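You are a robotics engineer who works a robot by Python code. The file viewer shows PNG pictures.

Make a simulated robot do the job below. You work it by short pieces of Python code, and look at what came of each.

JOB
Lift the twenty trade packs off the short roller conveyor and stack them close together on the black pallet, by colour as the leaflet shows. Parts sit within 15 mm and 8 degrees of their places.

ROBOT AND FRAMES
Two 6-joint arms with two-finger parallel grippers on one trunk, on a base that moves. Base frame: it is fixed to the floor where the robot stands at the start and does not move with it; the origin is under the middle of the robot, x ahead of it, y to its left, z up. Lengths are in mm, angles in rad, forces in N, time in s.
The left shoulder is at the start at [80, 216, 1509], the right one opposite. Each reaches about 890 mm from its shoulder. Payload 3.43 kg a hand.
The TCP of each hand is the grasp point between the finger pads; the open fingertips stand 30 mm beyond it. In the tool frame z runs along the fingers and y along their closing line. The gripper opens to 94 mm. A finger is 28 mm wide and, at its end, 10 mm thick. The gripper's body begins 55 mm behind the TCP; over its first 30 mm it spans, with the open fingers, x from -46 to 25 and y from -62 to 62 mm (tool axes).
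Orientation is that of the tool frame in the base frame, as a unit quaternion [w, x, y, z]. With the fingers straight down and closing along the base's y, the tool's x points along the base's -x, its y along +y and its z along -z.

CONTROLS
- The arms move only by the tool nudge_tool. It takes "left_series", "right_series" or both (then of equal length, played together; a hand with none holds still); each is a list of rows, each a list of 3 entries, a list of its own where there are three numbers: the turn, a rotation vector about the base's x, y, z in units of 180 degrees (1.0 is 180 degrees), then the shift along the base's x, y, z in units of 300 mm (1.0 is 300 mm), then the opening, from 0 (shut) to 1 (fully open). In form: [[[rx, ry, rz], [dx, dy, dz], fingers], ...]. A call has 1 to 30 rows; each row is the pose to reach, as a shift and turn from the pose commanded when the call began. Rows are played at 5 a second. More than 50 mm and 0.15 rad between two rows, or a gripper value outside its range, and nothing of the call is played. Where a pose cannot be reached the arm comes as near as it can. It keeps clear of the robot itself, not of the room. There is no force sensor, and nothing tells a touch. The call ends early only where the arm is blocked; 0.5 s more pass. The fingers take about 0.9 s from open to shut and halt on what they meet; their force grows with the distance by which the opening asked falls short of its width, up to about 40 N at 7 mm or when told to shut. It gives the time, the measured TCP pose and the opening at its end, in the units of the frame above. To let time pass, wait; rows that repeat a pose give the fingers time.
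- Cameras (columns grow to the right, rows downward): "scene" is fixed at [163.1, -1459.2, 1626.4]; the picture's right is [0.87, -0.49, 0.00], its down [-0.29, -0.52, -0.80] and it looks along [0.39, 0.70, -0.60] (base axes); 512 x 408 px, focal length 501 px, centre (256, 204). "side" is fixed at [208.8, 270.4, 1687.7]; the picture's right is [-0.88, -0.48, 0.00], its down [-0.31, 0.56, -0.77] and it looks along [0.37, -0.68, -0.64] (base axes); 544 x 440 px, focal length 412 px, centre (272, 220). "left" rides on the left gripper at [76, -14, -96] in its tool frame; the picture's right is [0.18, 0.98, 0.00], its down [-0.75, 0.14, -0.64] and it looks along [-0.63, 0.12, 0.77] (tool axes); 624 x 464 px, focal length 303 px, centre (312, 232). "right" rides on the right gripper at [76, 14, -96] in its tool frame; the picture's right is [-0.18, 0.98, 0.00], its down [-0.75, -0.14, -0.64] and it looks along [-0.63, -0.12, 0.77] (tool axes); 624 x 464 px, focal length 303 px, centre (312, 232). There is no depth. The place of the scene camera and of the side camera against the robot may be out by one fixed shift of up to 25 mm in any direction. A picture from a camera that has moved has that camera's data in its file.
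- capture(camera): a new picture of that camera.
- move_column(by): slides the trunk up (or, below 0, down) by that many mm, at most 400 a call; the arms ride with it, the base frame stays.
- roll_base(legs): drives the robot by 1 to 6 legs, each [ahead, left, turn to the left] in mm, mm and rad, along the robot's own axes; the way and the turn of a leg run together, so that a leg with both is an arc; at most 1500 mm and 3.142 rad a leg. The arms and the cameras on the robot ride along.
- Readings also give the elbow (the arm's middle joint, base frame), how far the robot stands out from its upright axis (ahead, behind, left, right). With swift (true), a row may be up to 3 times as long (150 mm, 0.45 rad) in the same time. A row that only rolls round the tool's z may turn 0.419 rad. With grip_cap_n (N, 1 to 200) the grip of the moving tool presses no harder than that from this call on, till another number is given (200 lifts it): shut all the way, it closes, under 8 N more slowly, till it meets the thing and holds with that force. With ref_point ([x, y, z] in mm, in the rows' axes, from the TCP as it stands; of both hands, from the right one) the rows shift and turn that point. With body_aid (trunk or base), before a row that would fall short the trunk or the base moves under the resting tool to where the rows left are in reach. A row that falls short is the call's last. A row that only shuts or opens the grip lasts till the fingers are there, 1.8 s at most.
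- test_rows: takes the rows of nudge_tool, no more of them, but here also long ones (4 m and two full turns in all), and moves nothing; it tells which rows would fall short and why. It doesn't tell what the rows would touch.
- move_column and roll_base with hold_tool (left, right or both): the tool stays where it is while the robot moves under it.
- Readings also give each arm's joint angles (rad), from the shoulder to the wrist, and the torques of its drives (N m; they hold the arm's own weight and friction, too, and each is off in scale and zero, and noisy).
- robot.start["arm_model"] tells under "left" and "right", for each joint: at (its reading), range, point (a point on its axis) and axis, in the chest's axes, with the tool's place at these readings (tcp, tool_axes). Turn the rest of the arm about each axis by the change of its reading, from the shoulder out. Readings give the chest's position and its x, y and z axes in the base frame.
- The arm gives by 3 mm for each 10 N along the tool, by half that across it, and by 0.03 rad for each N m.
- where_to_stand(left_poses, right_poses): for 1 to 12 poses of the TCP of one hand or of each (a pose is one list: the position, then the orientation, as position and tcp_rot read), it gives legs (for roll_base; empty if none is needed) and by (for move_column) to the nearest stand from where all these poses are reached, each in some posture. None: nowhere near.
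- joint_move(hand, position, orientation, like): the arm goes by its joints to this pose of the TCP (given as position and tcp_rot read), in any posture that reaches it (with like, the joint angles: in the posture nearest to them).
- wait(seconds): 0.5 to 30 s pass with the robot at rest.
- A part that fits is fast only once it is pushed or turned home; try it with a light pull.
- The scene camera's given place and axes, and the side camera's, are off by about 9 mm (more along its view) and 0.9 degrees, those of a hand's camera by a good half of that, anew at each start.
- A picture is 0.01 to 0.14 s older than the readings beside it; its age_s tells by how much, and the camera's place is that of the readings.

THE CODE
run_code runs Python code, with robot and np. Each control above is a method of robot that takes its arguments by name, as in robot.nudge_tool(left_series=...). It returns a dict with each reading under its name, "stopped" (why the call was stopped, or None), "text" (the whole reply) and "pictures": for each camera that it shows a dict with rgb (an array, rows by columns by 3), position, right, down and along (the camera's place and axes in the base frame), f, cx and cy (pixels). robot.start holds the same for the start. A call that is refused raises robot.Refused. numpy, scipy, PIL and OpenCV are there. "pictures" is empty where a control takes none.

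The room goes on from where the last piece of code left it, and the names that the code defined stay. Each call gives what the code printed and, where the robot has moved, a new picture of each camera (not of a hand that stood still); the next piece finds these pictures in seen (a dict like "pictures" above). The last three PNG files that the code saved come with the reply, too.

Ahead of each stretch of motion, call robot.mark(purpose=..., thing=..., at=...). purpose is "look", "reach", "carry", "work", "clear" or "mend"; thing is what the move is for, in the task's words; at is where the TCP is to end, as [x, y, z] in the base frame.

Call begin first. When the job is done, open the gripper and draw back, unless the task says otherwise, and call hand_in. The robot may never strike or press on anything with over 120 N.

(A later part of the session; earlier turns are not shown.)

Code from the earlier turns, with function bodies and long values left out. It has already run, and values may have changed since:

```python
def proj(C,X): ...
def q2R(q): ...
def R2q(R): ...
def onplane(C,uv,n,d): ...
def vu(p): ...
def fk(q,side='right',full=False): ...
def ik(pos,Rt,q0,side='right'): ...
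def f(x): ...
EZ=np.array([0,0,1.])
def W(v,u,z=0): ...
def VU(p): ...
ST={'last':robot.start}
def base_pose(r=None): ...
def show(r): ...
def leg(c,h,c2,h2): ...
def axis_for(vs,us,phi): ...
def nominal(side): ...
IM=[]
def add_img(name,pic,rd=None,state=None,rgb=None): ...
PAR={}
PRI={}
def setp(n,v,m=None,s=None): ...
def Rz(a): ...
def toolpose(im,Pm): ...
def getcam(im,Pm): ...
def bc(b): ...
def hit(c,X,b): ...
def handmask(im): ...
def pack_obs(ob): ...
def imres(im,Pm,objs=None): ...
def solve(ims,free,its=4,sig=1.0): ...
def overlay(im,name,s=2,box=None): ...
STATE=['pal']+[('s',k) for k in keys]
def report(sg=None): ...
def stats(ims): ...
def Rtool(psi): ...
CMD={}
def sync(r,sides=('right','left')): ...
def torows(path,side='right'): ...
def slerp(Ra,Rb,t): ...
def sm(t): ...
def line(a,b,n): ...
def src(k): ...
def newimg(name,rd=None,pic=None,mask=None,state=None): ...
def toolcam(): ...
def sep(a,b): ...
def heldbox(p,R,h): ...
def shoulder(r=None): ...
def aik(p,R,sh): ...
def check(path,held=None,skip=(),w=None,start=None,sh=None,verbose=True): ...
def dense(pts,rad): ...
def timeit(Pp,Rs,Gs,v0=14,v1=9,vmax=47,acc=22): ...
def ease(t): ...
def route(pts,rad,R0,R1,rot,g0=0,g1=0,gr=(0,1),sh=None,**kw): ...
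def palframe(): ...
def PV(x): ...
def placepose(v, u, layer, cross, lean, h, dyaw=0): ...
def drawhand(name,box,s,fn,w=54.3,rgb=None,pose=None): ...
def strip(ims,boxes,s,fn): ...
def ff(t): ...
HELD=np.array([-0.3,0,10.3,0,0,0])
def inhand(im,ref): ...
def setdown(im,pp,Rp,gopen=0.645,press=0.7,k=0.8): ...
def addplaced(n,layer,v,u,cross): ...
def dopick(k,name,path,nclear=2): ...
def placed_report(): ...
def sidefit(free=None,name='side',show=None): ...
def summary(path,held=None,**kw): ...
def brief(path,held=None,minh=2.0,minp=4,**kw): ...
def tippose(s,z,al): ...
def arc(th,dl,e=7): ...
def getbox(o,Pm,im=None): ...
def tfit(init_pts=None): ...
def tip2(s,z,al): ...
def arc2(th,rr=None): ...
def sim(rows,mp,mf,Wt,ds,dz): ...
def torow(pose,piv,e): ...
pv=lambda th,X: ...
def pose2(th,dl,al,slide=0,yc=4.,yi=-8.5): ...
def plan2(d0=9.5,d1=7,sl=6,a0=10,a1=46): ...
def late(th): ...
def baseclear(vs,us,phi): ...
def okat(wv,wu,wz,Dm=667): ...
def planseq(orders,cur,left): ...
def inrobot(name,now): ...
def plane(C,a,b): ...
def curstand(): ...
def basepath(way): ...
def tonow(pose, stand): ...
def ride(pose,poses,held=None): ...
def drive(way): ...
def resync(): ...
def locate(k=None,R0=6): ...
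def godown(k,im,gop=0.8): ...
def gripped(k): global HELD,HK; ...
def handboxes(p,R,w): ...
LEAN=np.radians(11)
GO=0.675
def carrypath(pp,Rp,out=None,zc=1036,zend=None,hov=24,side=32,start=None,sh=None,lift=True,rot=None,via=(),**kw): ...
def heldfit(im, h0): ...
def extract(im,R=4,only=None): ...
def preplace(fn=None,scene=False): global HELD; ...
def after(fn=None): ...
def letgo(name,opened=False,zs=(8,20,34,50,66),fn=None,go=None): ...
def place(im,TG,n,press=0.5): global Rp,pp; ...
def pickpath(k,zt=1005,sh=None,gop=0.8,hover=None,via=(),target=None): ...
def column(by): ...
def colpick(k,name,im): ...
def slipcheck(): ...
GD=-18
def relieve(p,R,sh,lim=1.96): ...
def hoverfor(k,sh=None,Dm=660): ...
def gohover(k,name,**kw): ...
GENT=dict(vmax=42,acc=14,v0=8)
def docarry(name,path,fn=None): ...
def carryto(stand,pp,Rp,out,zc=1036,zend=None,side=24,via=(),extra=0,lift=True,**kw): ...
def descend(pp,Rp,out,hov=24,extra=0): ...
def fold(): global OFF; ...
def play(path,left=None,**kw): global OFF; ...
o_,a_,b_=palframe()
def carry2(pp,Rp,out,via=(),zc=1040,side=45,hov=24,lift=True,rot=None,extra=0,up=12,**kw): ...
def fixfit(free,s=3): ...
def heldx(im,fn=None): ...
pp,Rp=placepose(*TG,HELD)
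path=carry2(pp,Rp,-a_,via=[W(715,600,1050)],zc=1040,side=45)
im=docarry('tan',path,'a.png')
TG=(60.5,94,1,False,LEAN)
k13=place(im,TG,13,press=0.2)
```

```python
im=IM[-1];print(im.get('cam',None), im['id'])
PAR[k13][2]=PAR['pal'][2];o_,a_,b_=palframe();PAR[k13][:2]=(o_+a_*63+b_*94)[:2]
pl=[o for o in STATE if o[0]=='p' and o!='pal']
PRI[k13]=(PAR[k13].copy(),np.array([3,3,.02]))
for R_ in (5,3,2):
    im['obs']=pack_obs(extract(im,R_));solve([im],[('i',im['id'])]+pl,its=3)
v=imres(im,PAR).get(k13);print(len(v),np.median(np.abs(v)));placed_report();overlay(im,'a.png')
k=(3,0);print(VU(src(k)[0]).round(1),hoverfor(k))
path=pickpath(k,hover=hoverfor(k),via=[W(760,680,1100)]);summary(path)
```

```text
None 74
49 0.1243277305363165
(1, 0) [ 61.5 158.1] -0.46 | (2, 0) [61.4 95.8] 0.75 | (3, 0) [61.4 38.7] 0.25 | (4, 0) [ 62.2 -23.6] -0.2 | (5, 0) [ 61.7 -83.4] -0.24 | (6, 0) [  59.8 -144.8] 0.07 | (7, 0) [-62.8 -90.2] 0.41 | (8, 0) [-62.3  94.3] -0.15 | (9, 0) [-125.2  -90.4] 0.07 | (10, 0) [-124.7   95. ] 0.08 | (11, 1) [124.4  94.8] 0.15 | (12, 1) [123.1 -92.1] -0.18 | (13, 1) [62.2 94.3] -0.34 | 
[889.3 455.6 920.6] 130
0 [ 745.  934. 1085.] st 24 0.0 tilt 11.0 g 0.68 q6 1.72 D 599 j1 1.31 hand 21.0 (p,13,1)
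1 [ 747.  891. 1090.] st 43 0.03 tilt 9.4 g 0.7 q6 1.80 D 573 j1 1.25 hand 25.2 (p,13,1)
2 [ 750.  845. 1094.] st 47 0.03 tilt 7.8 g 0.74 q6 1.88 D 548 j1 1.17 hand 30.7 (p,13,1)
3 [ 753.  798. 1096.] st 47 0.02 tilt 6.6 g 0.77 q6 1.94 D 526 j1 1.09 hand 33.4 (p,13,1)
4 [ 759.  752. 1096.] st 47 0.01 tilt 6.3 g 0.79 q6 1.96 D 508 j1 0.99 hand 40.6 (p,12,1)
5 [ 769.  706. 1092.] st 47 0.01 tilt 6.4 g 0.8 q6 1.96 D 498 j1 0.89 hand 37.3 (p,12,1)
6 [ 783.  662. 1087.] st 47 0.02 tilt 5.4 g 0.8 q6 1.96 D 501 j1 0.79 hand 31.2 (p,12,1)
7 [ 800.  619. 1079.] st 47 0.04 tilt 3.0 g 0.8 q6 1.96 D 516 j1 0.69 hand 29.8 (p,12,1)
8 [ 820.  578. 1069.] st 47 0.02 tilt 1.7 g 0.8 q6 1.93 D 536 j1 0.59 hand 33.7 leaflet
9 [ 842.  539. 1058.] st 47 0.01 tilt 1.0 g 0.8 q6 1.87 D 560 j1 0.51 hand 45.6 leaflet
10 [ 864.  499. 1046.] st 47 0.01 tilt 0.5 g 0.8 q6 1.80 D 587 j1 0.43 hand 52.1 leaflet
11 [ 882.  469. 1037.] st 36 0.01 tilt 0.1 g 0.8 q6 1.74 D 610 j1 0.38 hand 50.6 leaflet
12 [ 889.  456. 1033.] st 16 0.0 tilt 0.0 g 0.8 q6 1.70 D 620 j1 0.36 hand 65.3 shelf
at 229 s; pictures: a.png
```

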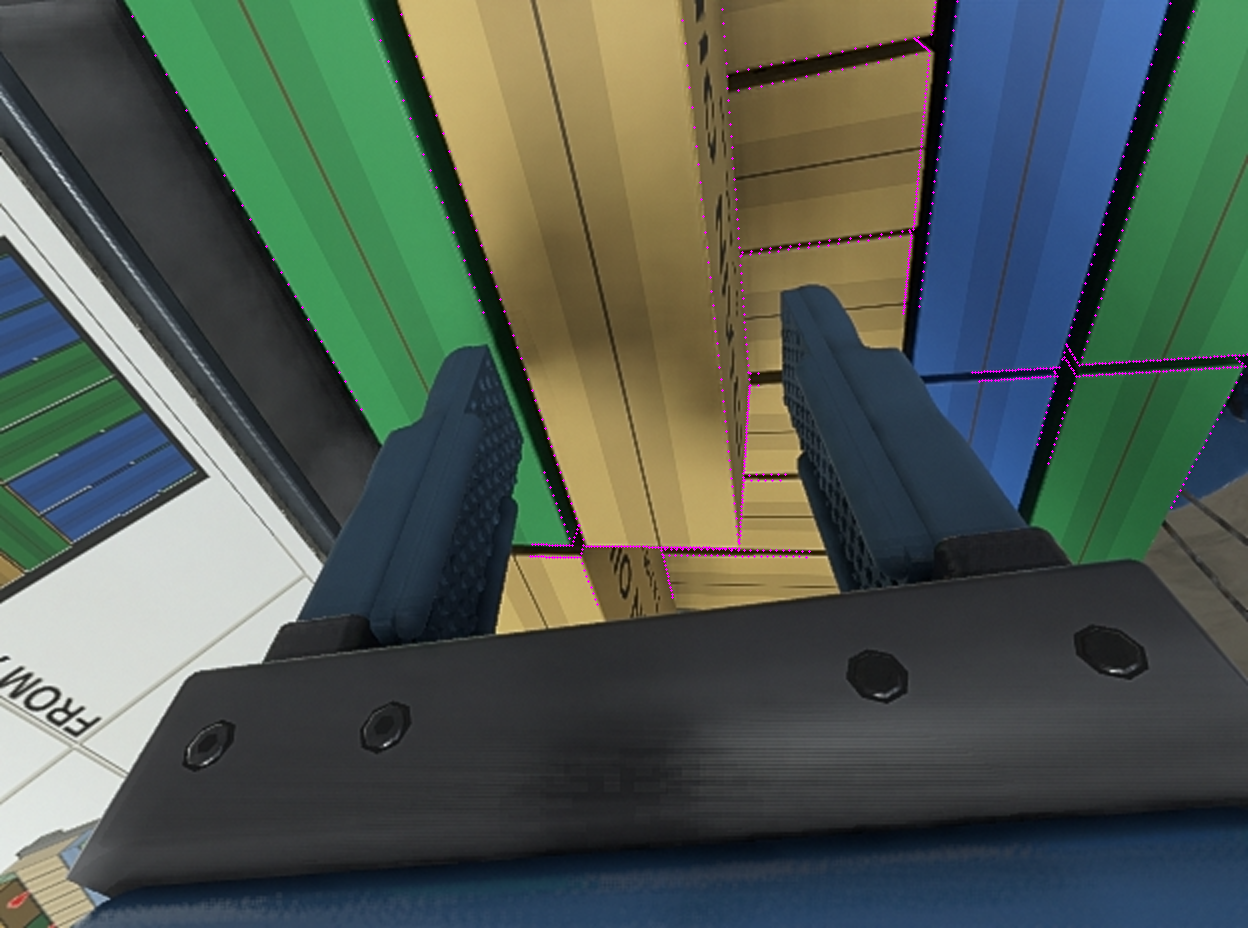

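```python
k=(3,0)
im=gohover(k,'green',via=[W(760,680,1100)])
top,dy=src(k);R1=CMD['right'][1]
summary([(top+EZ*GD+EZ*z,R1,0.8) for z in (90,45,0)])
```

```text
hover 130
rows 13 Dmax 620.0 j1 0.36 1.31 tiltmax 11.0 hand [21, 25, 30, 33, 40, 37, 31, 29, 33, 45, 52, 50, 65]
t 231.8 stopped None | tcp [ 889.5  454.7 1031.4] w 75.0 | axis [ 165.3  363.8 1507.2] phi 27.07 sh [334. 519.] q [0.356, 0.614, 0.0, 1.084, 0.005, -1.698, -1.436]
   err vuz [ 0.1 -0.9 -1.2] [ 0.006   0.002  -0.0059]
pose corr [ 0.5 -0.4  0.4] fit 213 0.2 0.99 pack moved [-0.4  0.1  0. ]
0 [889. 456. 993.] st 40 0.0 tilt 0.0 g 0.8 q6 1.57 D 639 j1 0.36 hand 42.0 (s,(3,0))
1 [889. 456. 948.] st 45 0.0 tilt 0.0 g 0.8 q6 1.40 D 662 j1 0.36 hand 9.6 (s,(3,0))
2 [889. 456. 903.] st 45 0.0 tilt 0.0 g 0.8 q6 1.07 D 687 j1 0.36 hand 9.6 (s,(3,0))
at 232 s; pictures: scene, right, side
```

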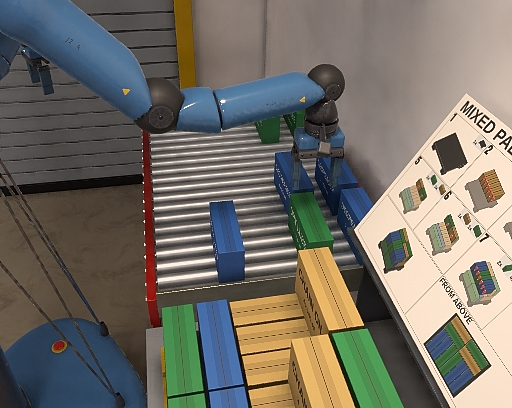

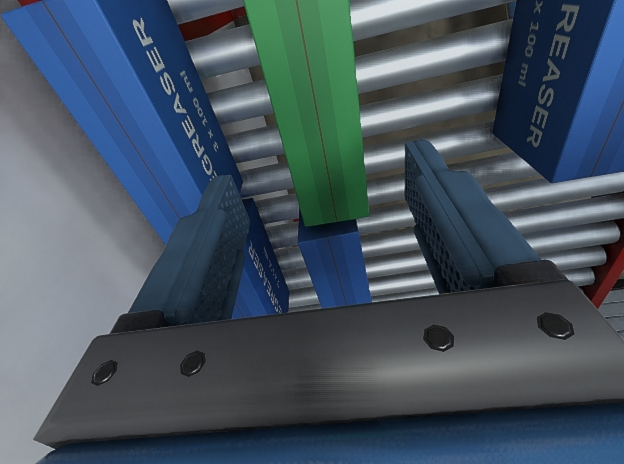

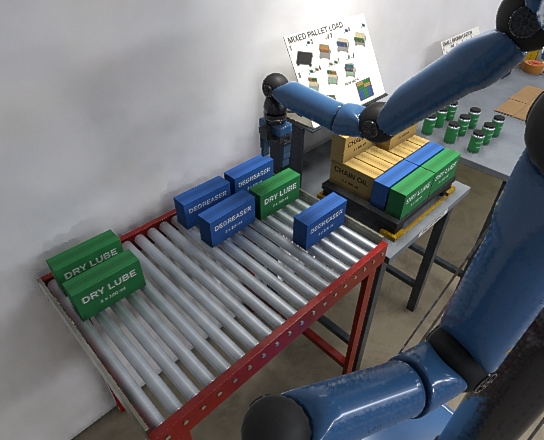

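```python
lv=VU(np.array(ST['last']['left_position']));print('left hand',lv.round());assert lv[0]<420
up_=colpick(k,'green',im)
TG=(61,-91,1,False,LEAN);pp,Rp=placepose(*TG,HELD)
robot.mark(purpose='carry',thing='green trade pack',at=pp.tolist())
column(up_);slipcheck()
path=carry2(pp,Rp,-a_,via=[W(745,520,1046)],side=45,lift=False);summary(path,HELD);summary([(pp,Rp,GO)],HELD,start=(pp,Rp,0))
```

```text
left hand [ 232. -186. 1022.]
to go [  -0.8    2.8 -129.7]
t 233.9 stopped None | tcp [889.3 454.2 902.4] w 75.0 | axis [ 165.7  364.9 1380.9] phi 27.07 sh [335. 520.] q [0.358, 0.613, 0.0, 1.082, 0.007, -1.691, -1.438]
left [-0.3  1.5  0.2]
t 235.2 stopped None | tcp [890.8 455.2 901.2] w 58.7 | axis [ 165.8  364.8 1380.8] phi 27.07 sh [335. 520.] q [0.358, 0.616, 0.0, 1.075, 0.007, -1.689, -1.438]
   err vuz [ 1.4 -0.1 -1.3] [ 0.0056 -0.0008 -0.0003]
held [ 5.3000e-01 -2.1700e-01 -1.6622e+01  4.0000e-03  2.0000e-03 -1.0000e-03] pose corr [ 0.2 -1.2  0.2]
HELD [ 1.7130e+00  0.0000e+00 -1.8586e+01  0.0000e+00  0.0000e+00 -1.0000e-03] lateral 1.3
t 237.3 stopped None | tcp [ 890.1  455.  1031. ] w 58.7 | axis [ 165.5  364.5 1506.4] phi 27.07 sh [335. 520.] q [0.358, 0.614, 0.0, 1.084, 0.007, -1.698, -1.438]
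slip so far -3.3 [  0.53  -1.5  -19.92   0.     0.03  -0.  ]
0 [ 876.  461. 1033.] st 15 0.01 tilt 0.4 g 0.0 q6 1.74 D 606 j1 0.36 hand 73.3 leaflet pack 31.1 (s,(3,1))
1 [ 851.  475. 1036.] st 29 0.02 tilt 1.2 g 0.0 q6 1.79 D 579 j1 0.38 hand 59.6 leaflet pack 33.2 (s,(3,1))
2 [ 818.  497. 1039.] st 39 0.02 tilt 2.6 g 0.0 q6 1.84 D 543 j1 0.42 hand 75.0 leaflet pack 46.7 (s,(3,1))
3 [ 788.  524. 1042.] st 40 0.03 tilt 4.1 g 0.0 q6 1.87 D 510 j1 0.48 hand 73.7 leaflet pack 48.5 (s,(1,0))
4 [ 763.  555. 1044.] st 40 0.03 tilt 5.7 g 0.0 q6 1.88 D 484 j1 0.56 hand 84.3 leaflet pack 34.5 (p,12,1)
5 [ 741.  589. 1046.] st 40 0.02 tilt 7.1 g 0.0 q6 1.87 D 465 j1 0.65 hand 94.4 leaflet pack 14.2 (p,12,1)
6 [ 726.  626. 1047.] st 40 0.02 tilt 8.3 g 0.0 q6 1.87 D 456 j1 0.76 hand 41.0 (p,12,1) pack 21.3 (p,12,1)
7 [ 714.  665. 1048.] st 40 0.02 tilt 9.3 g 0.0 q6 1.86 D 455 j1 0.87 hand 29.7 (p,12,1) pack 33.3 (p,12,1)
8 [ 706.  704. 1049.] st 40 0.01 tilt 10.1 g 0.0 q6 1.85 D 460 j1 0.98 hand 39.1 (p,12,1) pack 34.5 (p,6,0)
9 [ 701.  742. 1049.] st 38 0.02 tilt 11.0 g 0.0 q6 1.83 D 472 j1 1.07 hand 45.5 (p,12,1) pack 34.2 (p,4,0)
10 [ 707.  766. 1046.] st 25 0.0 tilt 11.0 g 0.0 q6 1.81 D 489 j1 1.11 hand 41.9 (p,12,1) pack 10.5 (p,13,1)
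11 [ 724.  771. 1041.] st 18 0.0 tilt 11.0 g 0.0 q6 1.78 D 505 j1 1.09 hand 25.2 (p,12,1) pack 5.2 (p,13,1)
12 [ 737.  771. 1038.] st 14 0.0 tilt 11.0 g 0.0 q6 1.76 D 516 j1 1.08 hand 12.2 (p,12,1) pack 5.2 (p,13,1)

0 [ 743.  771. 1014.] st 0 0.0 tilt 11.0 g 0.68 q6 1.68 D 533 j1 1.07 hand 3.4 (p,12,1) pack 0.0 (p,4,0)
at 237 s; pictures: scene, right, side
```

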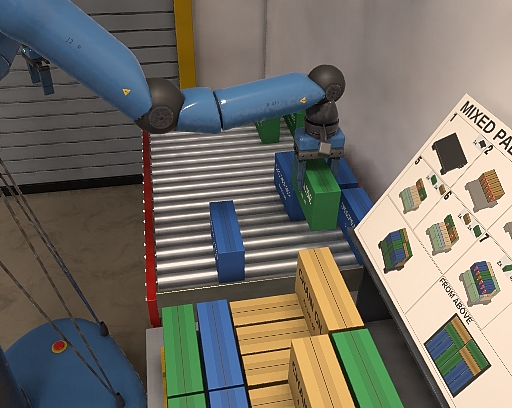

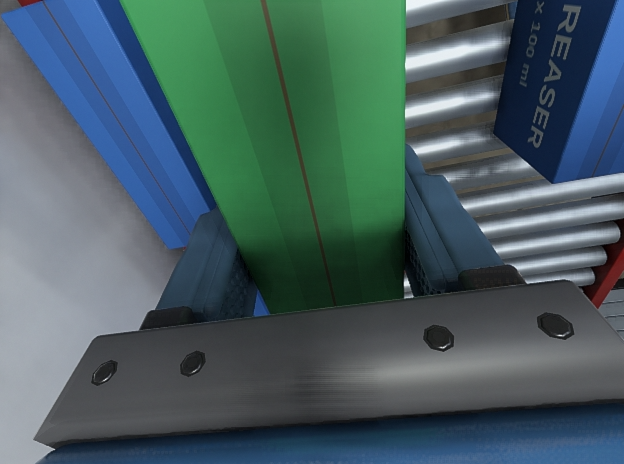

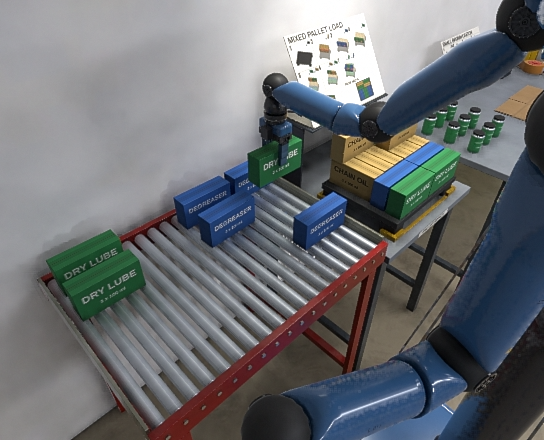

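```python
path=carry2(pp,Rp,-a_,via=[W(722,515,1046)],side=45,lift=False,extra=-b_*4)
im=docarry('green',path,'a.png');heldx(im)
```

```text
rows 13 Dmax 607.0 j1 0.36 1.08 tiltmax 11.0 hand [74, 63, 75, 83, 88, 89, 59, 40, 46, 49, 42, 24, 12] pack [31, 32, 40, 43, 38, 23, 31, 33, 34, 34, 22, 12, 9]
t 240.4 stopped None | tcp [ 738.9  767.7 1037.6] w 58.7 | axis [ 165.5  364.8 1506.4] phi 27.07 sh [335. 520.] q [1.068, 0.26, 0.0, 1.655, 0.113, -1.758, -2.142]
   err vuz [ 2.2  0.7 -0.4] [ 0.0015 -0.0017  0.0042]
slip -5.0 held [ 5.3000e-01 -1.7210e+00 -2.1653e+01  0.0000e+00  1.2000e-02  2.0000e-03] pose corr [-0.1 -1.4 -0.5] fit 86 0.1 0.99
(1, 0) [ 61.5 158.1] -0.46 | (2, 0) [61.4 95.8] 0.75 | (3, 0) [61.4 38.7] 0.25 | (4, 0) [ 62.2 -23.6] -0.2 | (5, 0) [ 61.7 -83.6] -0.28 | (6, 0) [  59.8 -144.8] 0.07 | (7, 0) [-63.1 -90.1] 0.36 | (8, 0) [-62.3  94.3] -0.15 | (9, 0) [-125.2  -90.1] 0.07 | (10, 0) [-124.7   95. ] 0.08 | (11, 1) [124.4  94.8] 0.15 | (12, 1) [123.4 -92.1] -0.04 | (13, 1) [62.2 94.3] -0.34 | 
held by fixed cameras [  1.9  -0.5 -22.9] +- 1.3 assumed [  1.7   0.  -23.6]
at 240 s; pictures: scene, right, side, a.png
```

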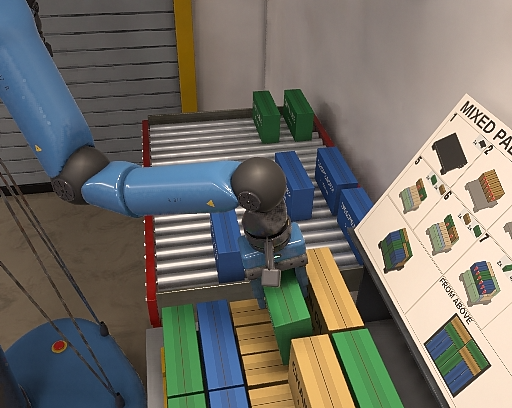

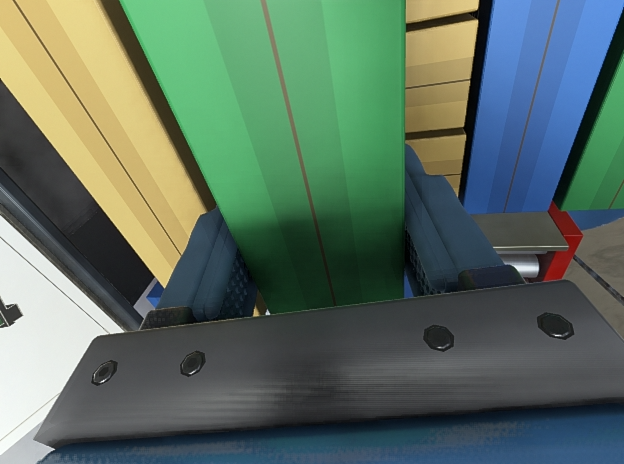

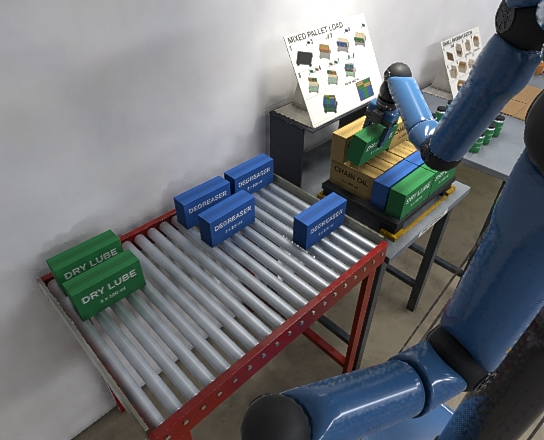

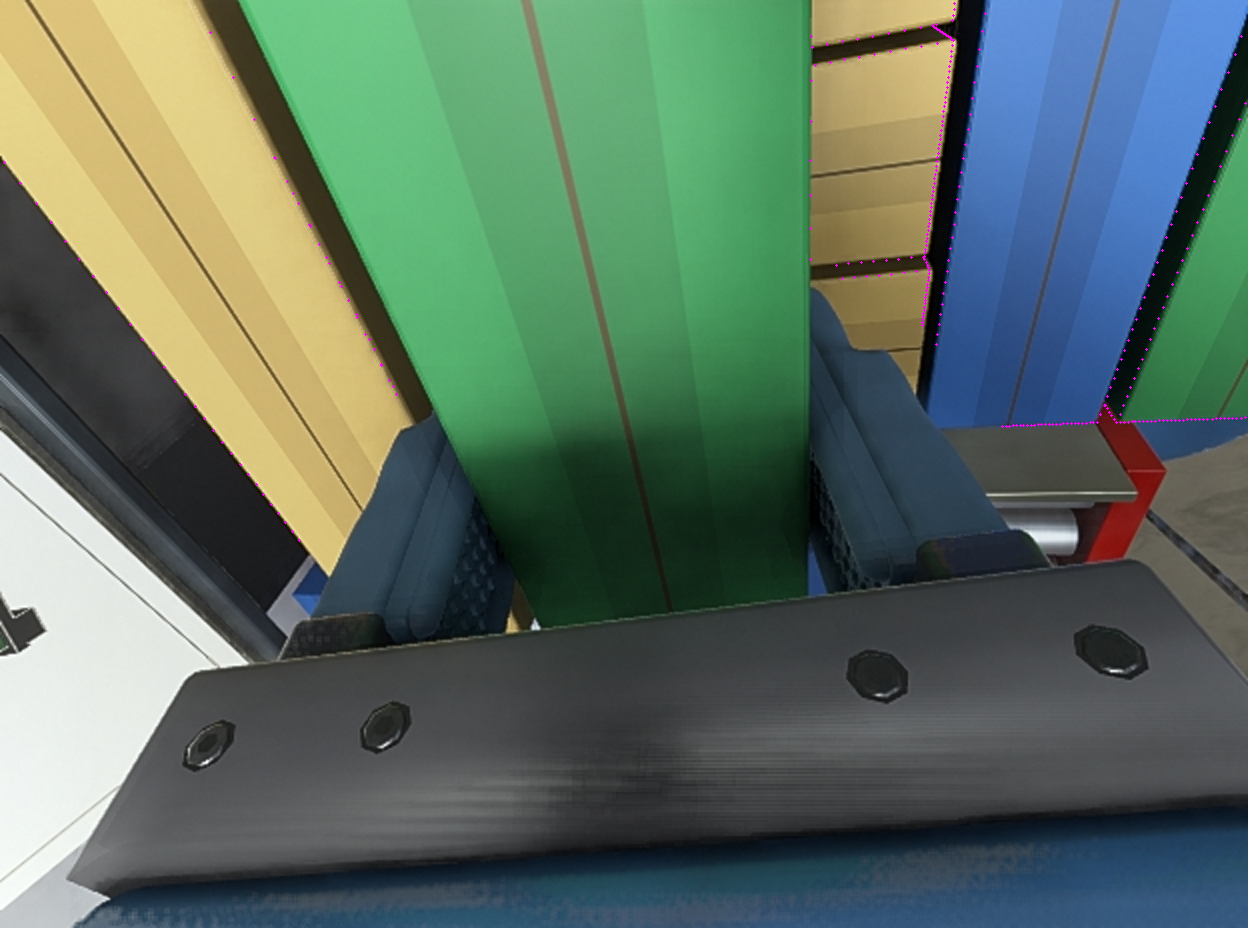

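```python
def edges(im,rows=(10,40,70,100,130)):
    g=im['rgb'].astype(float);out=[]
    for r_ in rows:
        row=g[r_-1:r_+2].mean(0);d=np.linalg.norm(row[2:]-row[:-2],axis=1);e=[]
        for c0 in (120+(r_)*0.455,405):
            lo=int(c0-9);seg=d[lo:lo+18];j=int(np.argmax(seg));j=min(max(j,1),16)
            w_=seg[j-1:j+2];e.append(lo+1+j+(w_[2]-w_[0])/w_.sum())
        out.append(e)
    return np.array(out)
for i_ in (IM[72],IM[73],IM[76],IM[77]):
    e=edges(i_);print(i_['id'],e[:,0].round(1),e[:,1].round(1),(e[:,1]-e[:,0]).mean().round(2))
C=toolcam();L,Wd,H=PAR['dim']
def modelw(h,rows=(10,40,70,100,130)):
    b=heldbox(np.zeros(3),np.eye(3),h);e=[]
    for sg in(-1,1):
        X=b[0]+b[1][:,2]*H/2+sg*b[1][:,0]*Wd/2+np.linspace(-20,90,24)[:,None]*b[1][:,1]*np.sign(b[1][0,1]);uv=proj(C,X)-.5;o=np.argsort(uv[:,1]);e.append(np.interp(rows,uv[o,1],uv[o,0]))
    return np.sort(np.array(e),0)
for z in (-21.6,-18.6,-16.6,-13.6): e=modelw(np.array([.5,0,z,0,0,0]));print(z,e.round(1),(e[1]-e[0]).mean().round(2))
```

```text
72 [122.8 137.1 151.7 166.  180.3] [404.9 404.9 404.9 404.6 404.7] 253.19
73 [122.8 137.1 151.8 166.  180.3] [403.9 403.9 403.8 404.  403.7] 252.26
76 [123.7 138.  152.9 166.9 181.1] [405.1 404.7 405.  404.9 404.6] 252.33
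77 [123.3 137.9 152.2 166.9 181. ] [405.2 405.2 405.  404.9 404.8] 252.76
-21.6 [[112.9 127.7 142.6 157.4 172.3]
 [413.  412.5 412.  411.5 411. ]] 269.46
-18.6 [[121.  135.5 149.9 164.4 178.8]
 [409.1 408.8 408.5 408.2 407.9]] 258.55
-16.6 [[126.1 140.3 154.5 168.7 182.8]
 [406.6 406.4 406.2 406.1 405.9]] 251.76
-13.6 [[133.3 147.1 160.9 174.7 188.5]
 [403.1 403.1 403.1 403.1 403.1]] 242.21
at 240 s; pictures: none, as the robot has not moved
```

```python
HELD=np.array([1.8,0,-18.6,0,0,-0.001])
_hf=heldfit
def heldfit(im,h0):
    e=edges(im);w=(e[:,1]-e[:,0]).mean();z=-16.6+(251.8-w)/3.3
    if abs(z-h0[2])<2.0: return np.array([h0[0],h0[1],z,0,h0[4],h0[5]])
    print('edge width says z',round(z,1));return _hf(im,h0)
TG=(60.5,-91.5,1,False,LEAN)
k14=place(im,TG,14,press=0.2)
letgo('green',fn='a.png')
```

```text
0 [ 743.  770. 1014.] st 0 0.0 tilt 11.0 g 0.68 q6 1.68 D 532 j1 1.07 hand 4.2 (p,12,1) pack -0.0 (p,6,0)

t 241.2 stopped None | tcp [ 741.4  770.1 1015. ] w 58.7 | axis [ 165.5  364.2 1506.9] phi 27.07 sh [335. 520.] q [1.073, 0.264, 0.0, 1.578, 0.115, -1.686, -2.155]
   err vuz [ 0.1 -2.  -0.1] [ 0.0055 -0.0017  0.0057]
t 243.5 stopped None | tcp [ 740.8  772.4 1079.4] w 63.0 | axis [ 165.4  364.1 1506.9] phi 27.07 sh [334. 520.] q [1.075, 0.305, 0.0, 1.726, 0.12, -1.874, -2.133]
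   err vuz [-0.6  0.9 -1.7] [ 0.0058 -0.0018  0.0029]
last fit 49 0.08 pose corr [-0.2 -1.2 -0.1]
(1, 0) [ 61.5 158.1] -0.46 | (2, 0) [61.4 95.8] 0.75 | (3, 0) [61.4 38.7] 0.25 | (4, 0) [ 62.2 -23.6] -0.2 | (5, 0) [ 61.7 -83.5] -0.25 | (6, 0) [  59.8 -144.9] 0.06 | (7, 0) [-62.8 -90.1] 0.33 | (8, 0) [-62.3  94.3] -0.15 | (9, 0) [-125.7  -89.9] 0.19 | (10, 0) [-124.7   95. ] 0.08 | (11, 1) [124.4  94.8] 0.15 | (12, 1) [123.5 -92.1] -0.05 | (13, 1) [62.2 94.3] -0.34 | (14, 1) [ 61.  -92.1] 0.06 |
at 244 s; pictures: scene, right, side, a.png
```

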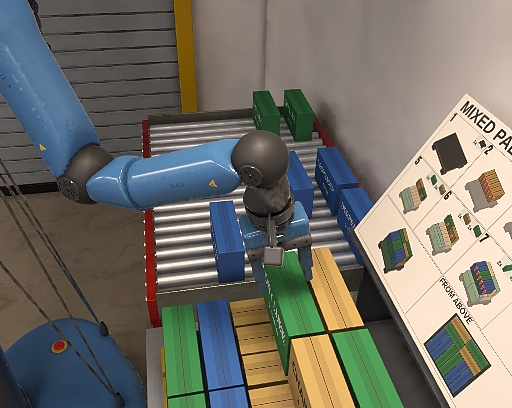

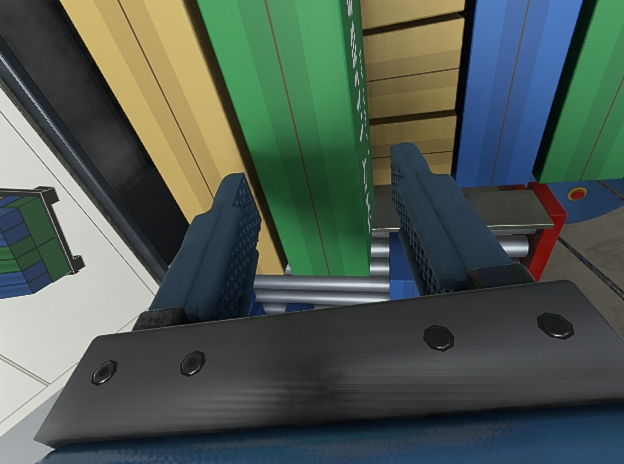

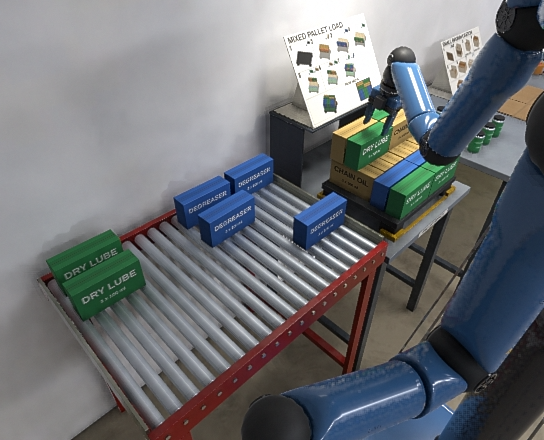

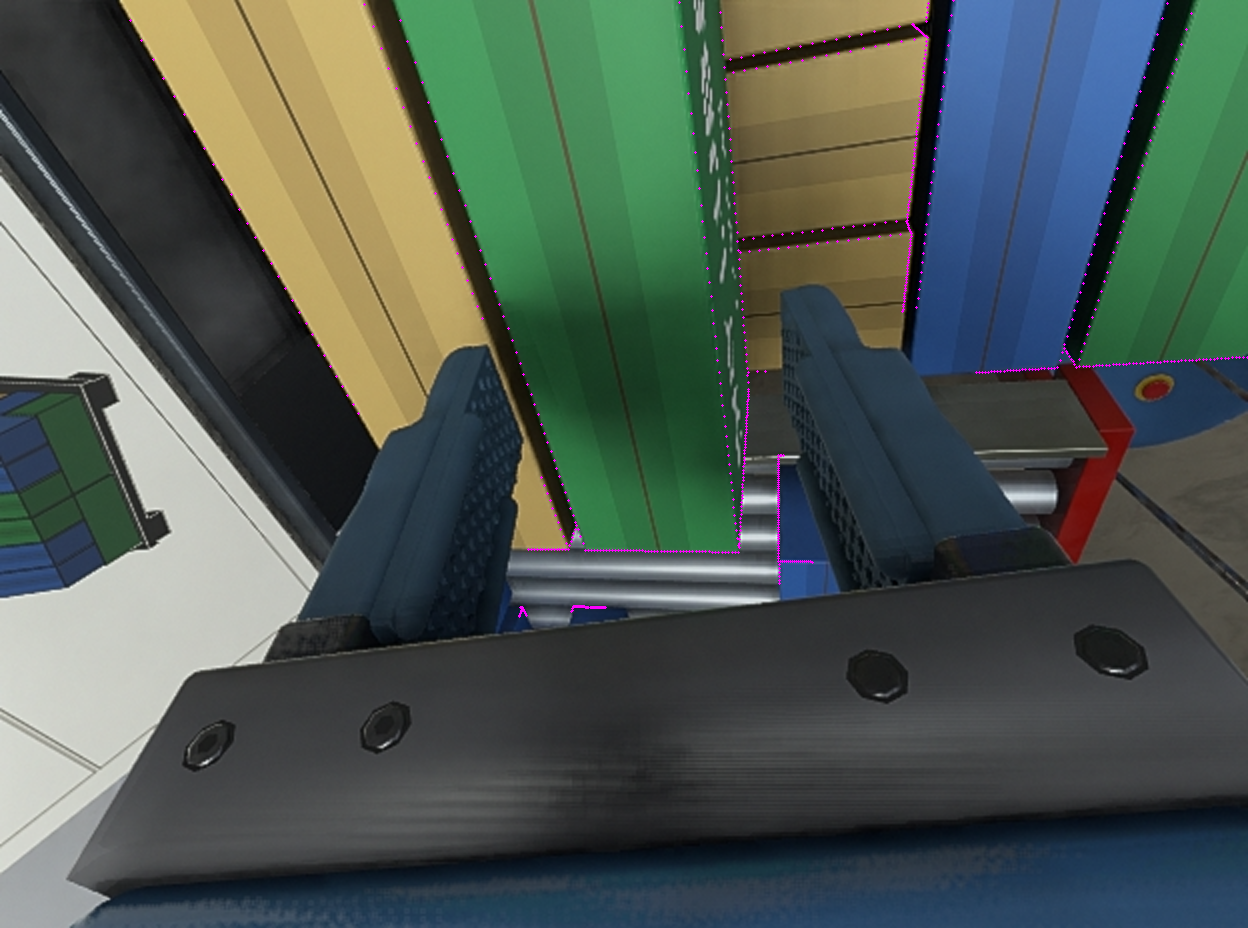

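```python
k=(1,0)
path=pickpath(k,via=[W(700,620,1078)],zt=1020);summary(path);brief(path)
dopick(k,'blue',path)
TG=(-62,154,1,True,0);pp,Rp=placepose(*TG,HELD);print(VU(pp).round(1))
path=carry2(pp,Rp,-b_,via=[W(630,620,1048),W(615,850,1050)],zc=1040,side=45,extra=-a_*4,rot=(1,2.6));summary(path,HELD)
```

```text
0 [ 735.  749. 1085.] st 24 0.01 tilt 10.6 g 0.68 q6 1.91 D 483 j1 1.04 hand 21.3 (p,14,1)
1 [ 724.  709. 1088.] st 42 0.03 tilt 9.2 g 0.72 q6 1.96 D 457 j1 0.96 hand 29.6 (p,14,1)
2 [ 712.  664. 1085.] st 46 0.02 tilt 9.7 g 0.78 q6 1.96 D 431 j1 0.86 hand 32.8 (p,14,1)
3 [ 703.  620. 1075.] st 46 0.02 tilt 8.6 g 0.8 q6 1.96 D 420 j1 0.75 hand 28.1 (p,14,1)
4 [ 699.  576. 1062.] st 46 0.04 tilt 6.3 g 0.8 q6 1.96 D 422 j1 0.63 hand 138.4 leaflet
5 [ 696.  532. 1047.] st 46 0.05 tilt 3.6 g 0.8 q6 1.96 D 433 j1 0.51 hand 93.8 (s,(1,0))
6 [ 694.  490. 1028.] st 46 0.05 tilt 0.9 g 0.8 q6 1.95 D 451 j1 0.39 hand 77.0 (s,(1,0))
7 [693. 461. 996.] st 43 0.02 tilt 0.0 g 0.8 q6 1.86 D 475 j1 0.31 hand 45.3 (s,(1,0))
8 [693. 458. 954.] st 42 0.0 tilt 0.0 g 0.8 q6 1.73 D 504 j1 0.30 hand 9.6 (s,(1,0))
9 [693. 458. 918.] st 35 0.0 tilt 0.0 g 0.8 q6 1.62 D 529 j1 0.30 hand 9.6 (s,(1,0))
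10 [693. 458. 903.] st 16 0.0 tilt 0.0 g 0.8 q6 1.57 D 540 j1 0.30 hand 9.6 (s,(1,0))
11 [693. 458. 903.] st 0 0.0 tilt 0.0 g 0.0 q6 1.57 D 540 j1 0.30 hand 1.5 (s,(1,0))

rows 12 Dmax 540.0 j1 0.3 1.04 tiltmax 10.6 hand [21, 29, 32, 28, 99, 93, 77, 45, 9, 9, 9, 1]
t 247.4 stopped None | tcp [692.5 456.1 902. ] w 59.2 | axis [ 165.6  364.2 1506.9] phi 27.07 sh [335. 520.] q [0.3, 0.023, 0.0, 1.545, 0.009, -1.566, -1.391]
   err vuz [-0.2 -1.5 -0.6] [ 0.0084 -0.0013  0.0001]
held [ 1.8870e+00 -1.7500e-01 -1.5857e+01  3.0000e-03  2.0000e-03 -2.0000e-03] pose corr [0.3 0.2 0.1]
HELD [ 1.677e+00  0.000e+00 -1.775e+01  0.000e+00  0.000e+00 -2.000e-03] lateral -0.4
[ 638.9 1018.2 1011.4]
0 [693. 457. 915.] st 13 0.0 tilt 0.0 g 0.0 q6 1.61 D 531 j1 0.30 hand 58.8 conv pack 3.0 stop
1 [693. 457. 941.] st 26 0.0 tilt 0.0 g 0.0 q6 1.69 D 512 j1 0.30 hand 78.3 conv pack 4.7 stop
2 [693. 457. 980.] st 38 0.0 tilt 0.0 g 0.0 q6 1.81 D 486 j1 0.30 hand 88.6 stop pack 37.0 stop
3 [ 693.  457. 1012.] st 32 0.0 tilt 0.0 g 0.0 q6 1.91 D 465 j1 0.30 hand 123.9 stop pack 72.3 stop
4 [ 691.  463. 1031.] st 20 0.01 tilt 0.7 g 0.0 q6 1.96 D 449 j1 0.31 hand 158.6 stop pack 97.8 stop
5 [ 683.  483. 1040.] st 24 0.12 tilt 2.7 g 0.0 q6 1.96 D 430 j1 0.37 hand 175.9 stop pack 110.8 stop
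6 [ 674.  507. 1042.] st 26 0.14 tilt 3.3 g 0.0 q6 1.96 D 418 j1 0.43 hand 173.1 stop pack 88.7 (p,6,0)
7 [ 665.  530. 1043.] st 24 0.14 tilt 3.5 g 0.0 q6 1.96 D 410 j1 0.50 hand 170.7 stop pack 65.8 (p,6,0)
8 [ 658.  552. 1044.] st 23 0.14 tilt 3.8 g 0.0 q6 1.96 D 405 j1 0.57 hand 169.7 stop pack 38.3 (p,7,0)
9 [ 652.  574. 1045.] st 23 0.14 tilt 3.9 g 0.0 q6 1.96 D 401 j1 0.64 hand 170.1 stop pack 34.5 (p,7,0)
10 [ 646.  596. 1046.] st 23 0.14 tilt 4.0 g 0.0 q6 1.96 D 399 j1 0.71 hand 79.6 (p,14,1) pack 33.2 (p,9,0)
11 [ 641.  618. 1047.] st 23 0.14 tilt 4.2 g 0.0 q6 1.96 D 399 j1 0.78 hand 60.0 (p,14,1) pack 32.2 (p,9,0)
12 [ 636.  642. 1047.] st 24 0.14 tilt 4.3 g 0.0 q6 1.96 D 401 j1 0.86 hand 56.9 (p,14,1) pack 31.4 (p,9,0)
13 [ 631.  668. 1048.] st 26 0.14 tilt 4.4 g 0.0 q6 1.96 D 406 j1 0.94 hand 66.3 (p,14,1) pack 15.2 (p,14,1)
14 [ 627.  698. 1048.] st 30 0.14 tilt 4.4 g 0.0 q6 1.96 D 414 j1 1.02 hand 75.4 (p,14,1) pack 3.9 (p,14,1)
15 [ 623.  733. 1049.] st 35 0.14 tilt 4.2 g 0.0 q6 1.96 D 427 j1 1.11 hand 84.6 (p,14,1) pack 9.6 (p,14,1)
16 [ 620.  774. 1049.] st 41 0.08 tilt 3.6 g 0.0 q6 1.96 D 448 j1 1.20 hand 77.7 (p,14,1) pack 16.1 (p,14,1)
17 [ 618.  815. 1049.] st 41 0.02 tilt 2.3 g 0.0 q6 1.96 D 474 j1 1.28 hand 76.7 (p,14,1) pack 20.8 (p,14,1)
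18 [ 618.  856. 1049.] st 41 0.04 tilt 0.2 g 0.0 q6 1.96 D 506 j1 1.34 hand 75.3 (p,14,1) pack 24.0 (p,14,1)
19 [ 618.  897. 1049.] st 41 0.0 tilt 0.0 g 0.0 q6 1.92 D 536 j1 1.40 hand 74.8 (p,14,1) pack 25.1 (p,14,1)
20 [ 621.  938. 1048.] st 41 0.0 tilt 0.0 g 0.0 q6 1.86 D 567 j1 1.44 hand 73.8 (p,13,1) pack 24.0 (p,13,1)
21 [ 625.  977. 1044.] st 39 0.0 tilt 0.0 g 0.0 q6 1.78 D 600 j1 1.48 hand 70.3 (p,13,1) pack 19.2 (p,13,1)
22 [ 631. 1003. 1039.] st 27 0.0 tilt 0.0 g 0.0 q6 1.70 D 625 j1 1.49 hand 64.7 (p,13,1) pack 13.3 (p,13,1)
23 [ 635. 1016. 1035.] st 14 0.0 tilt 0.0 g 0.0 q6 1.65 D 639 j1 1.50 hand 61.2 (p,13,1) pack 9.8 (p,13,1)
at 247 s; pictures: scene, right, side
```

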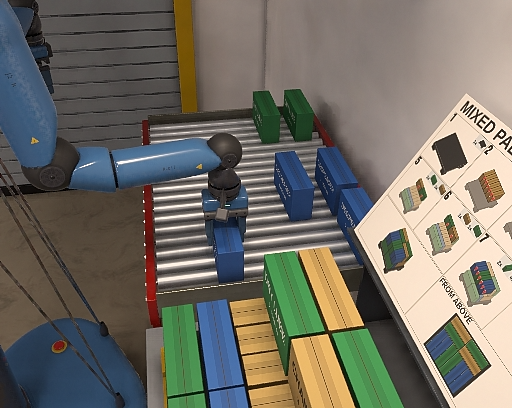

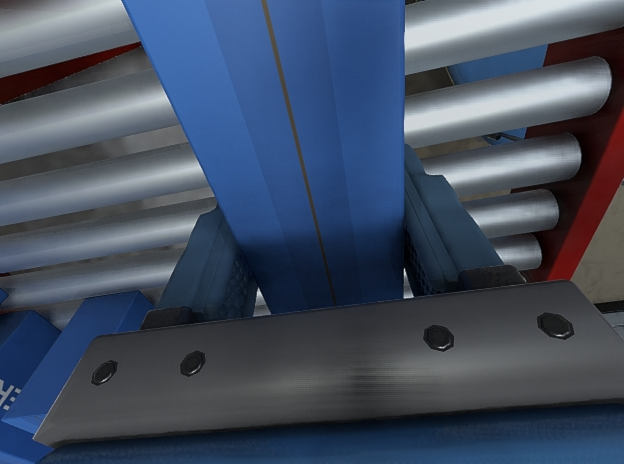

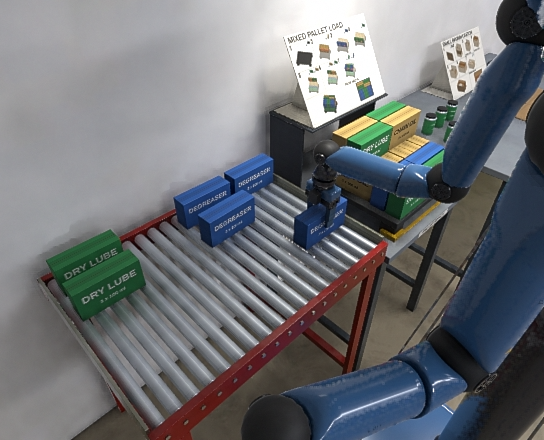

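```python
def carry3(pp,Rp,out,via,rot,zc=1040,side=45,hov=24,extra=0,up=12,lift=0,**kw):
    p0,R0,_=CMD['right'];p3=pp-Rp[:,2]*hov+out*2+extra;p2=p3+out*side+EZ*up+extra*3;n=len(via)
    return route([p0,np.r_[p0[:2],zc]+lift,*via,p2,p3],[(22,45)]+[(200,200)]*n+[(70,35)],R0,Rp,rot,**{**GENT,**kw})
for via,rot in [([W(622,600,1046),W(604,800,1048)],(0.9,2.3)),([W(625,590,1046),W(606,760,1048)],(0.9,2.4)),([W(618,620,1046),W(604,800,1048)],(0.9,2.2))]:
    path=carry3(pp,Rp,-b_,via,rot,extra=-a_*4,lift=-b_*6)
    try: brief(path,HELD,minp=2)
    except AssertionError as e: print('no',str(e)[:300])
    print('Dmin',min(aik(p,R,shoulder())['D'] for p,R,g in path))
```

```text
rows 26 Dmax 639.0 j1 0.29 1.5 tiltmax 4.2 hand [58, 77, 87, 99, 99, 99, 99, 99, 99, 99, 99, 99, 99, 72, 77, 86, 79, 77, 78, 77, 74, 73, 72, 69, 64, 61] pack [3, 4, 36, 71, 96, 99, 99, 95, 81, 62, 51, 42, 32, 30, 30, 16, 20, 25, 29, 31, 32, 28, 25, 19, 13, 9]
Dmin 391.3115663696469
rows 26 Dmax 639.0 j1 0.29 1.5 tiltmax 4.2 hand [58, 78, 88, 99, 99, 99, 99, 99, 99, 99, 99, 99, 99, 73, 79, 86, 79, 77, 77, 75, 73, 73, 72, 69, 64, 61] pack [3, 4, 36, 71, 97, 99, 99, 94, 80, 61, 50, 41, 32, 31, 30, 17, 20, 25, 28, 29, 29, 26, 24, 19, 13, 9]
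Dmin 389.85611348068716
rows 26 Dmax 639.0 j1 0.29 1.5 tiltmax 4.1 hand [58, 78, 88, 99, 99, 99, 99, 99, 99, 99, 99, 99, 99, 70, 77, 82, 79, 78, 79, 78, 74, 73, 72, 69, 64, 61] pack [3, 4, 36, 72, 97, 99, 99, 92, 78, 59, 48, 39, 30, 30, 30, 16, 20, 26, 30, 32, 32, 28, 25, 19, 13, 9]
Dmin 392.50018700619955
at 247 s; pictures: scene, side
```

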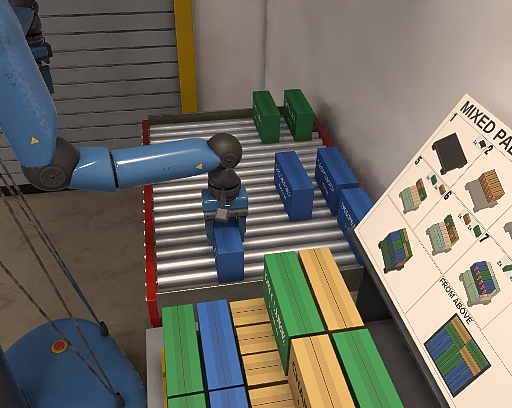

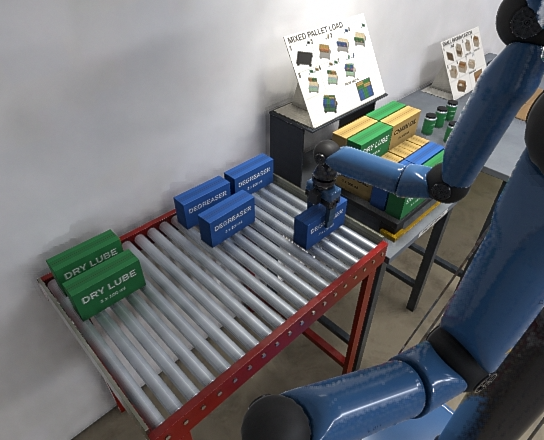

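```python
def docarry(name,path,fn=None,minp=4):
    assert len(path)<=30,len(path)
    brief(path,HELD,minp=minp);robot.mark(purpose='carry',thing=name+' trade pack',at=pp.tolist())
    r=play(path);assert r['right_gripper_width']>50,'lost'
    return preplace(fn)
path=carry3(pp,Rp,-b_,[W(622,600,1046),W(604,800,1048)],(0.9,2.3),extra=-a_*4,lift=-b_*6)
im=docarry('blue',path,'a.png',minp=2.5);heldx(im);e=edges(im);print((e[:,1]-e[:,0]).mean(),HELD)
```

```text
rows 26 Dmax 639.0 j1 0.29 1.5 tiltmax 4.2 hand [58, 77, 87, 99, 99, 99, 99, 99, 99, 99, 99, 99, 99, 72, 77, 86, 79, 77, 78, 77, 74, 73, 72, 69, 64, 61] pack [3, 4, 36, 71, 96, 99, 99, 95, 81, 62, 51, 42, 32, 30, 30, 16, 20, 25, 29, 31, 32, 28, 25, 19, 13, 9]
t 253.1 stopped None | tcp [ 633.6 1016.4 1034.3] w 59.2 | axis [ 165.3  365.8 1507.7] phi 27.07 sh [334. 521.] q [1.504, 0.684, 0.0, 0.97, 0.007, -1.646, -1.033]
   err vuz [-1.3  0.2 -1.1] [-0.0027  0.0085 -0.0021]
slip 0.2 held [ 1.8870e+00 -2.0900e-01 -1.5697e+01  4.0000e-03  6.0000e-03 -1.0000e-03] pose corr [ 0.3  1.1 -0.7] fit 56 0.04 1.0
(1, 0) [ 61.5 158.1] -0.46 | (2, 0) [61.4 95.8] 0.75 | (3, 0) [61.4 38.6] 0.22 | (4, 0) [ 62.2 -23.8] -0.24 | (5, 0) [ 61.7 -83.5] -0.25 | (6, 0) [  59.8 -144.9] 0.06 | (7, 0) [-62.9 -90.1] 0.31 | (8, 0) [-62.3  94.3] -0.16 | (9, 0) [-125.7  -89.9] 0.19 | (10, 0) [-124.7   95. ] 0.08 | (11, 1) [124.4  94.8] 0.15 | (12, 1) [123.5 -92.1] -0.05 | (13, 1) [62.2 94.3] -0.34 | (14, 1) [ 61.  -92.1] 0.06 | 
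held by fixed cameras [  3.   -0.4 -18.4] +- 1.1 assumed [  1.7   0.  -17.6]
250.09841799839774 [ 1.67705356e+00  0.00000000e+00 -1.75903070e+01  0.00000000e+00
  0.00000000e+00 -1.28558755e-03]
at 253 s; pictures: scene, right, side, a.png
```

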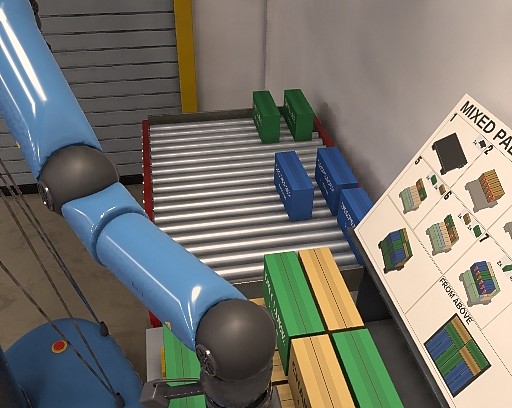

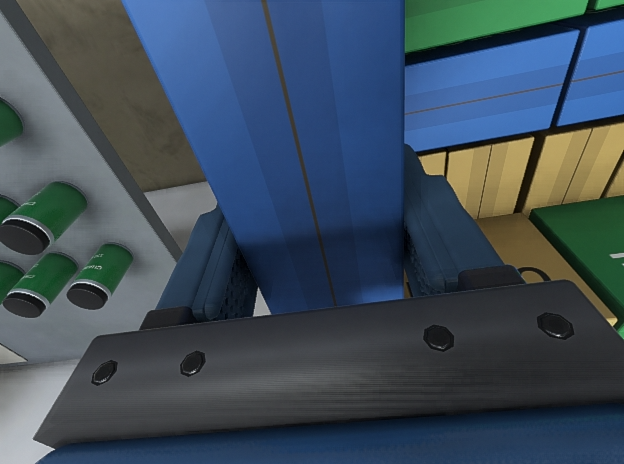

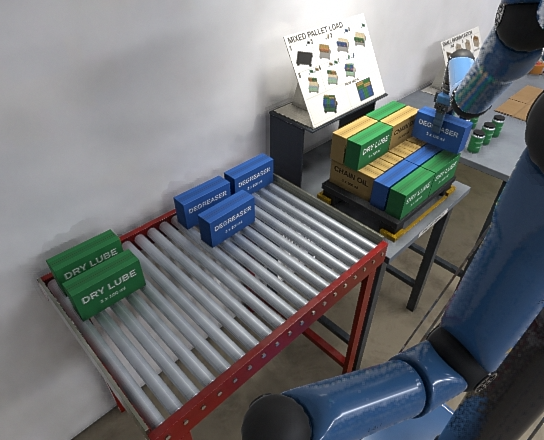

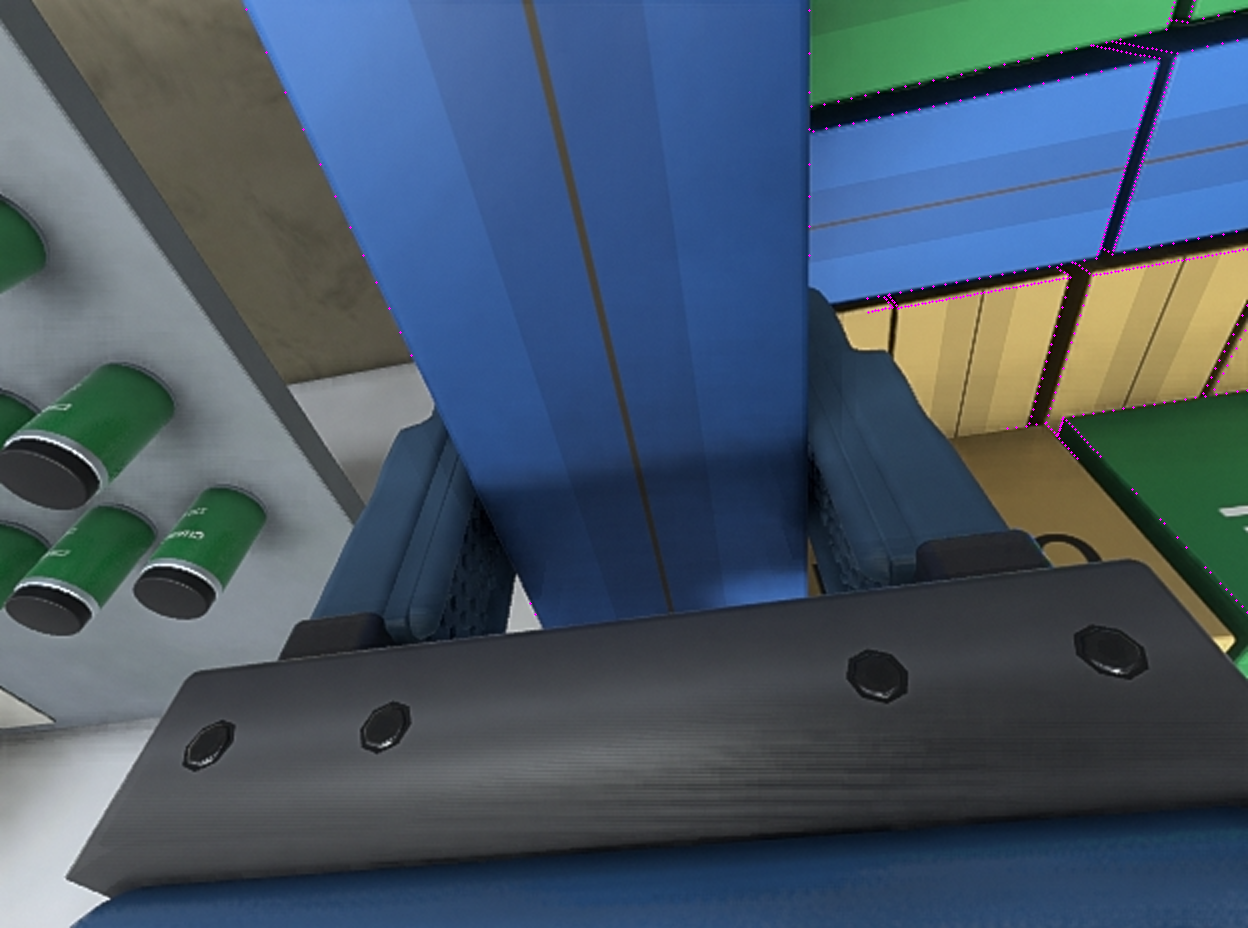

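```python
TG=(-61.5,154,1,True,0)
k15=place(im,TG,15,press=0.4)
letgo('blue',fn='a.png',go=0.72,zs=(12,32,52,68))
```

```text
0 [ 639. 1018. 1012.] st 0 0.0 tilt 0.0 g 0.68 q6 1.55 D 652 j1 1.49 hand 47.6 (p,13,1) pack 0.0 (p,1,0)

t 254.1 stopped None | tcp [ 641.5 1017.5 1014. ] w 59.2 | axis [ 165.3  365.8 1507.7] phi 27.07 sh [334. 521.] q [1.494, 0.717, 0.0, 0.843, 0.003, -1.559, -1.023]
   err vuz [ 1.4 -0.2  1.6] [-0.0035  0.0097 -0.0043]
t 255.9 stopped None | tcp [ 640.5 1018.4 1081.5] w 68.0 | axis [ 165.6  364.4 1507.8] phi 27.07 sh [335. 520.] q [1.491, 0.717, 0.0, 1.054, -0.003, -1.773, -1.021]
   err vuz [0.  0.8 0.6] [-0.0028  0.0015 -0.0043]
last fit 41 0.11 pose corr [-0.1  0.5 -1.1]
(1, 0) [ 61.5 158.1] -0.46 | (2, 0) [61.4 95.8] 0.75 | (3, 0) [61.4 38.6] 0.2 | (4, 0) [ 62.2 -23.9] -0.27 | (5, 0) [ 61.7 -83.5] -0.25 | (6, 0) [  59.8 -144.9] 0.06 | (7, 0) [-63.  -90.1] 0.3 | (8, 0) [-62.4  94.3] -0.16 | (9, 0) [-125.7  -89.9] 0.19 | (10, 0) [-124.7   95. ] 0.08 | (11, 1) [124.4  94.8] 0.15 | (12, 1) [123.5 -92.1] -0.05 | (13, 1) [62.6 94.4] -0.26 | (14, 1) [ 60.8 -92.1] -0.0 | (15, 1) [-61.5 154. ] -0.13 |
at 256 s; pictures: scene, right, side, a.png
```

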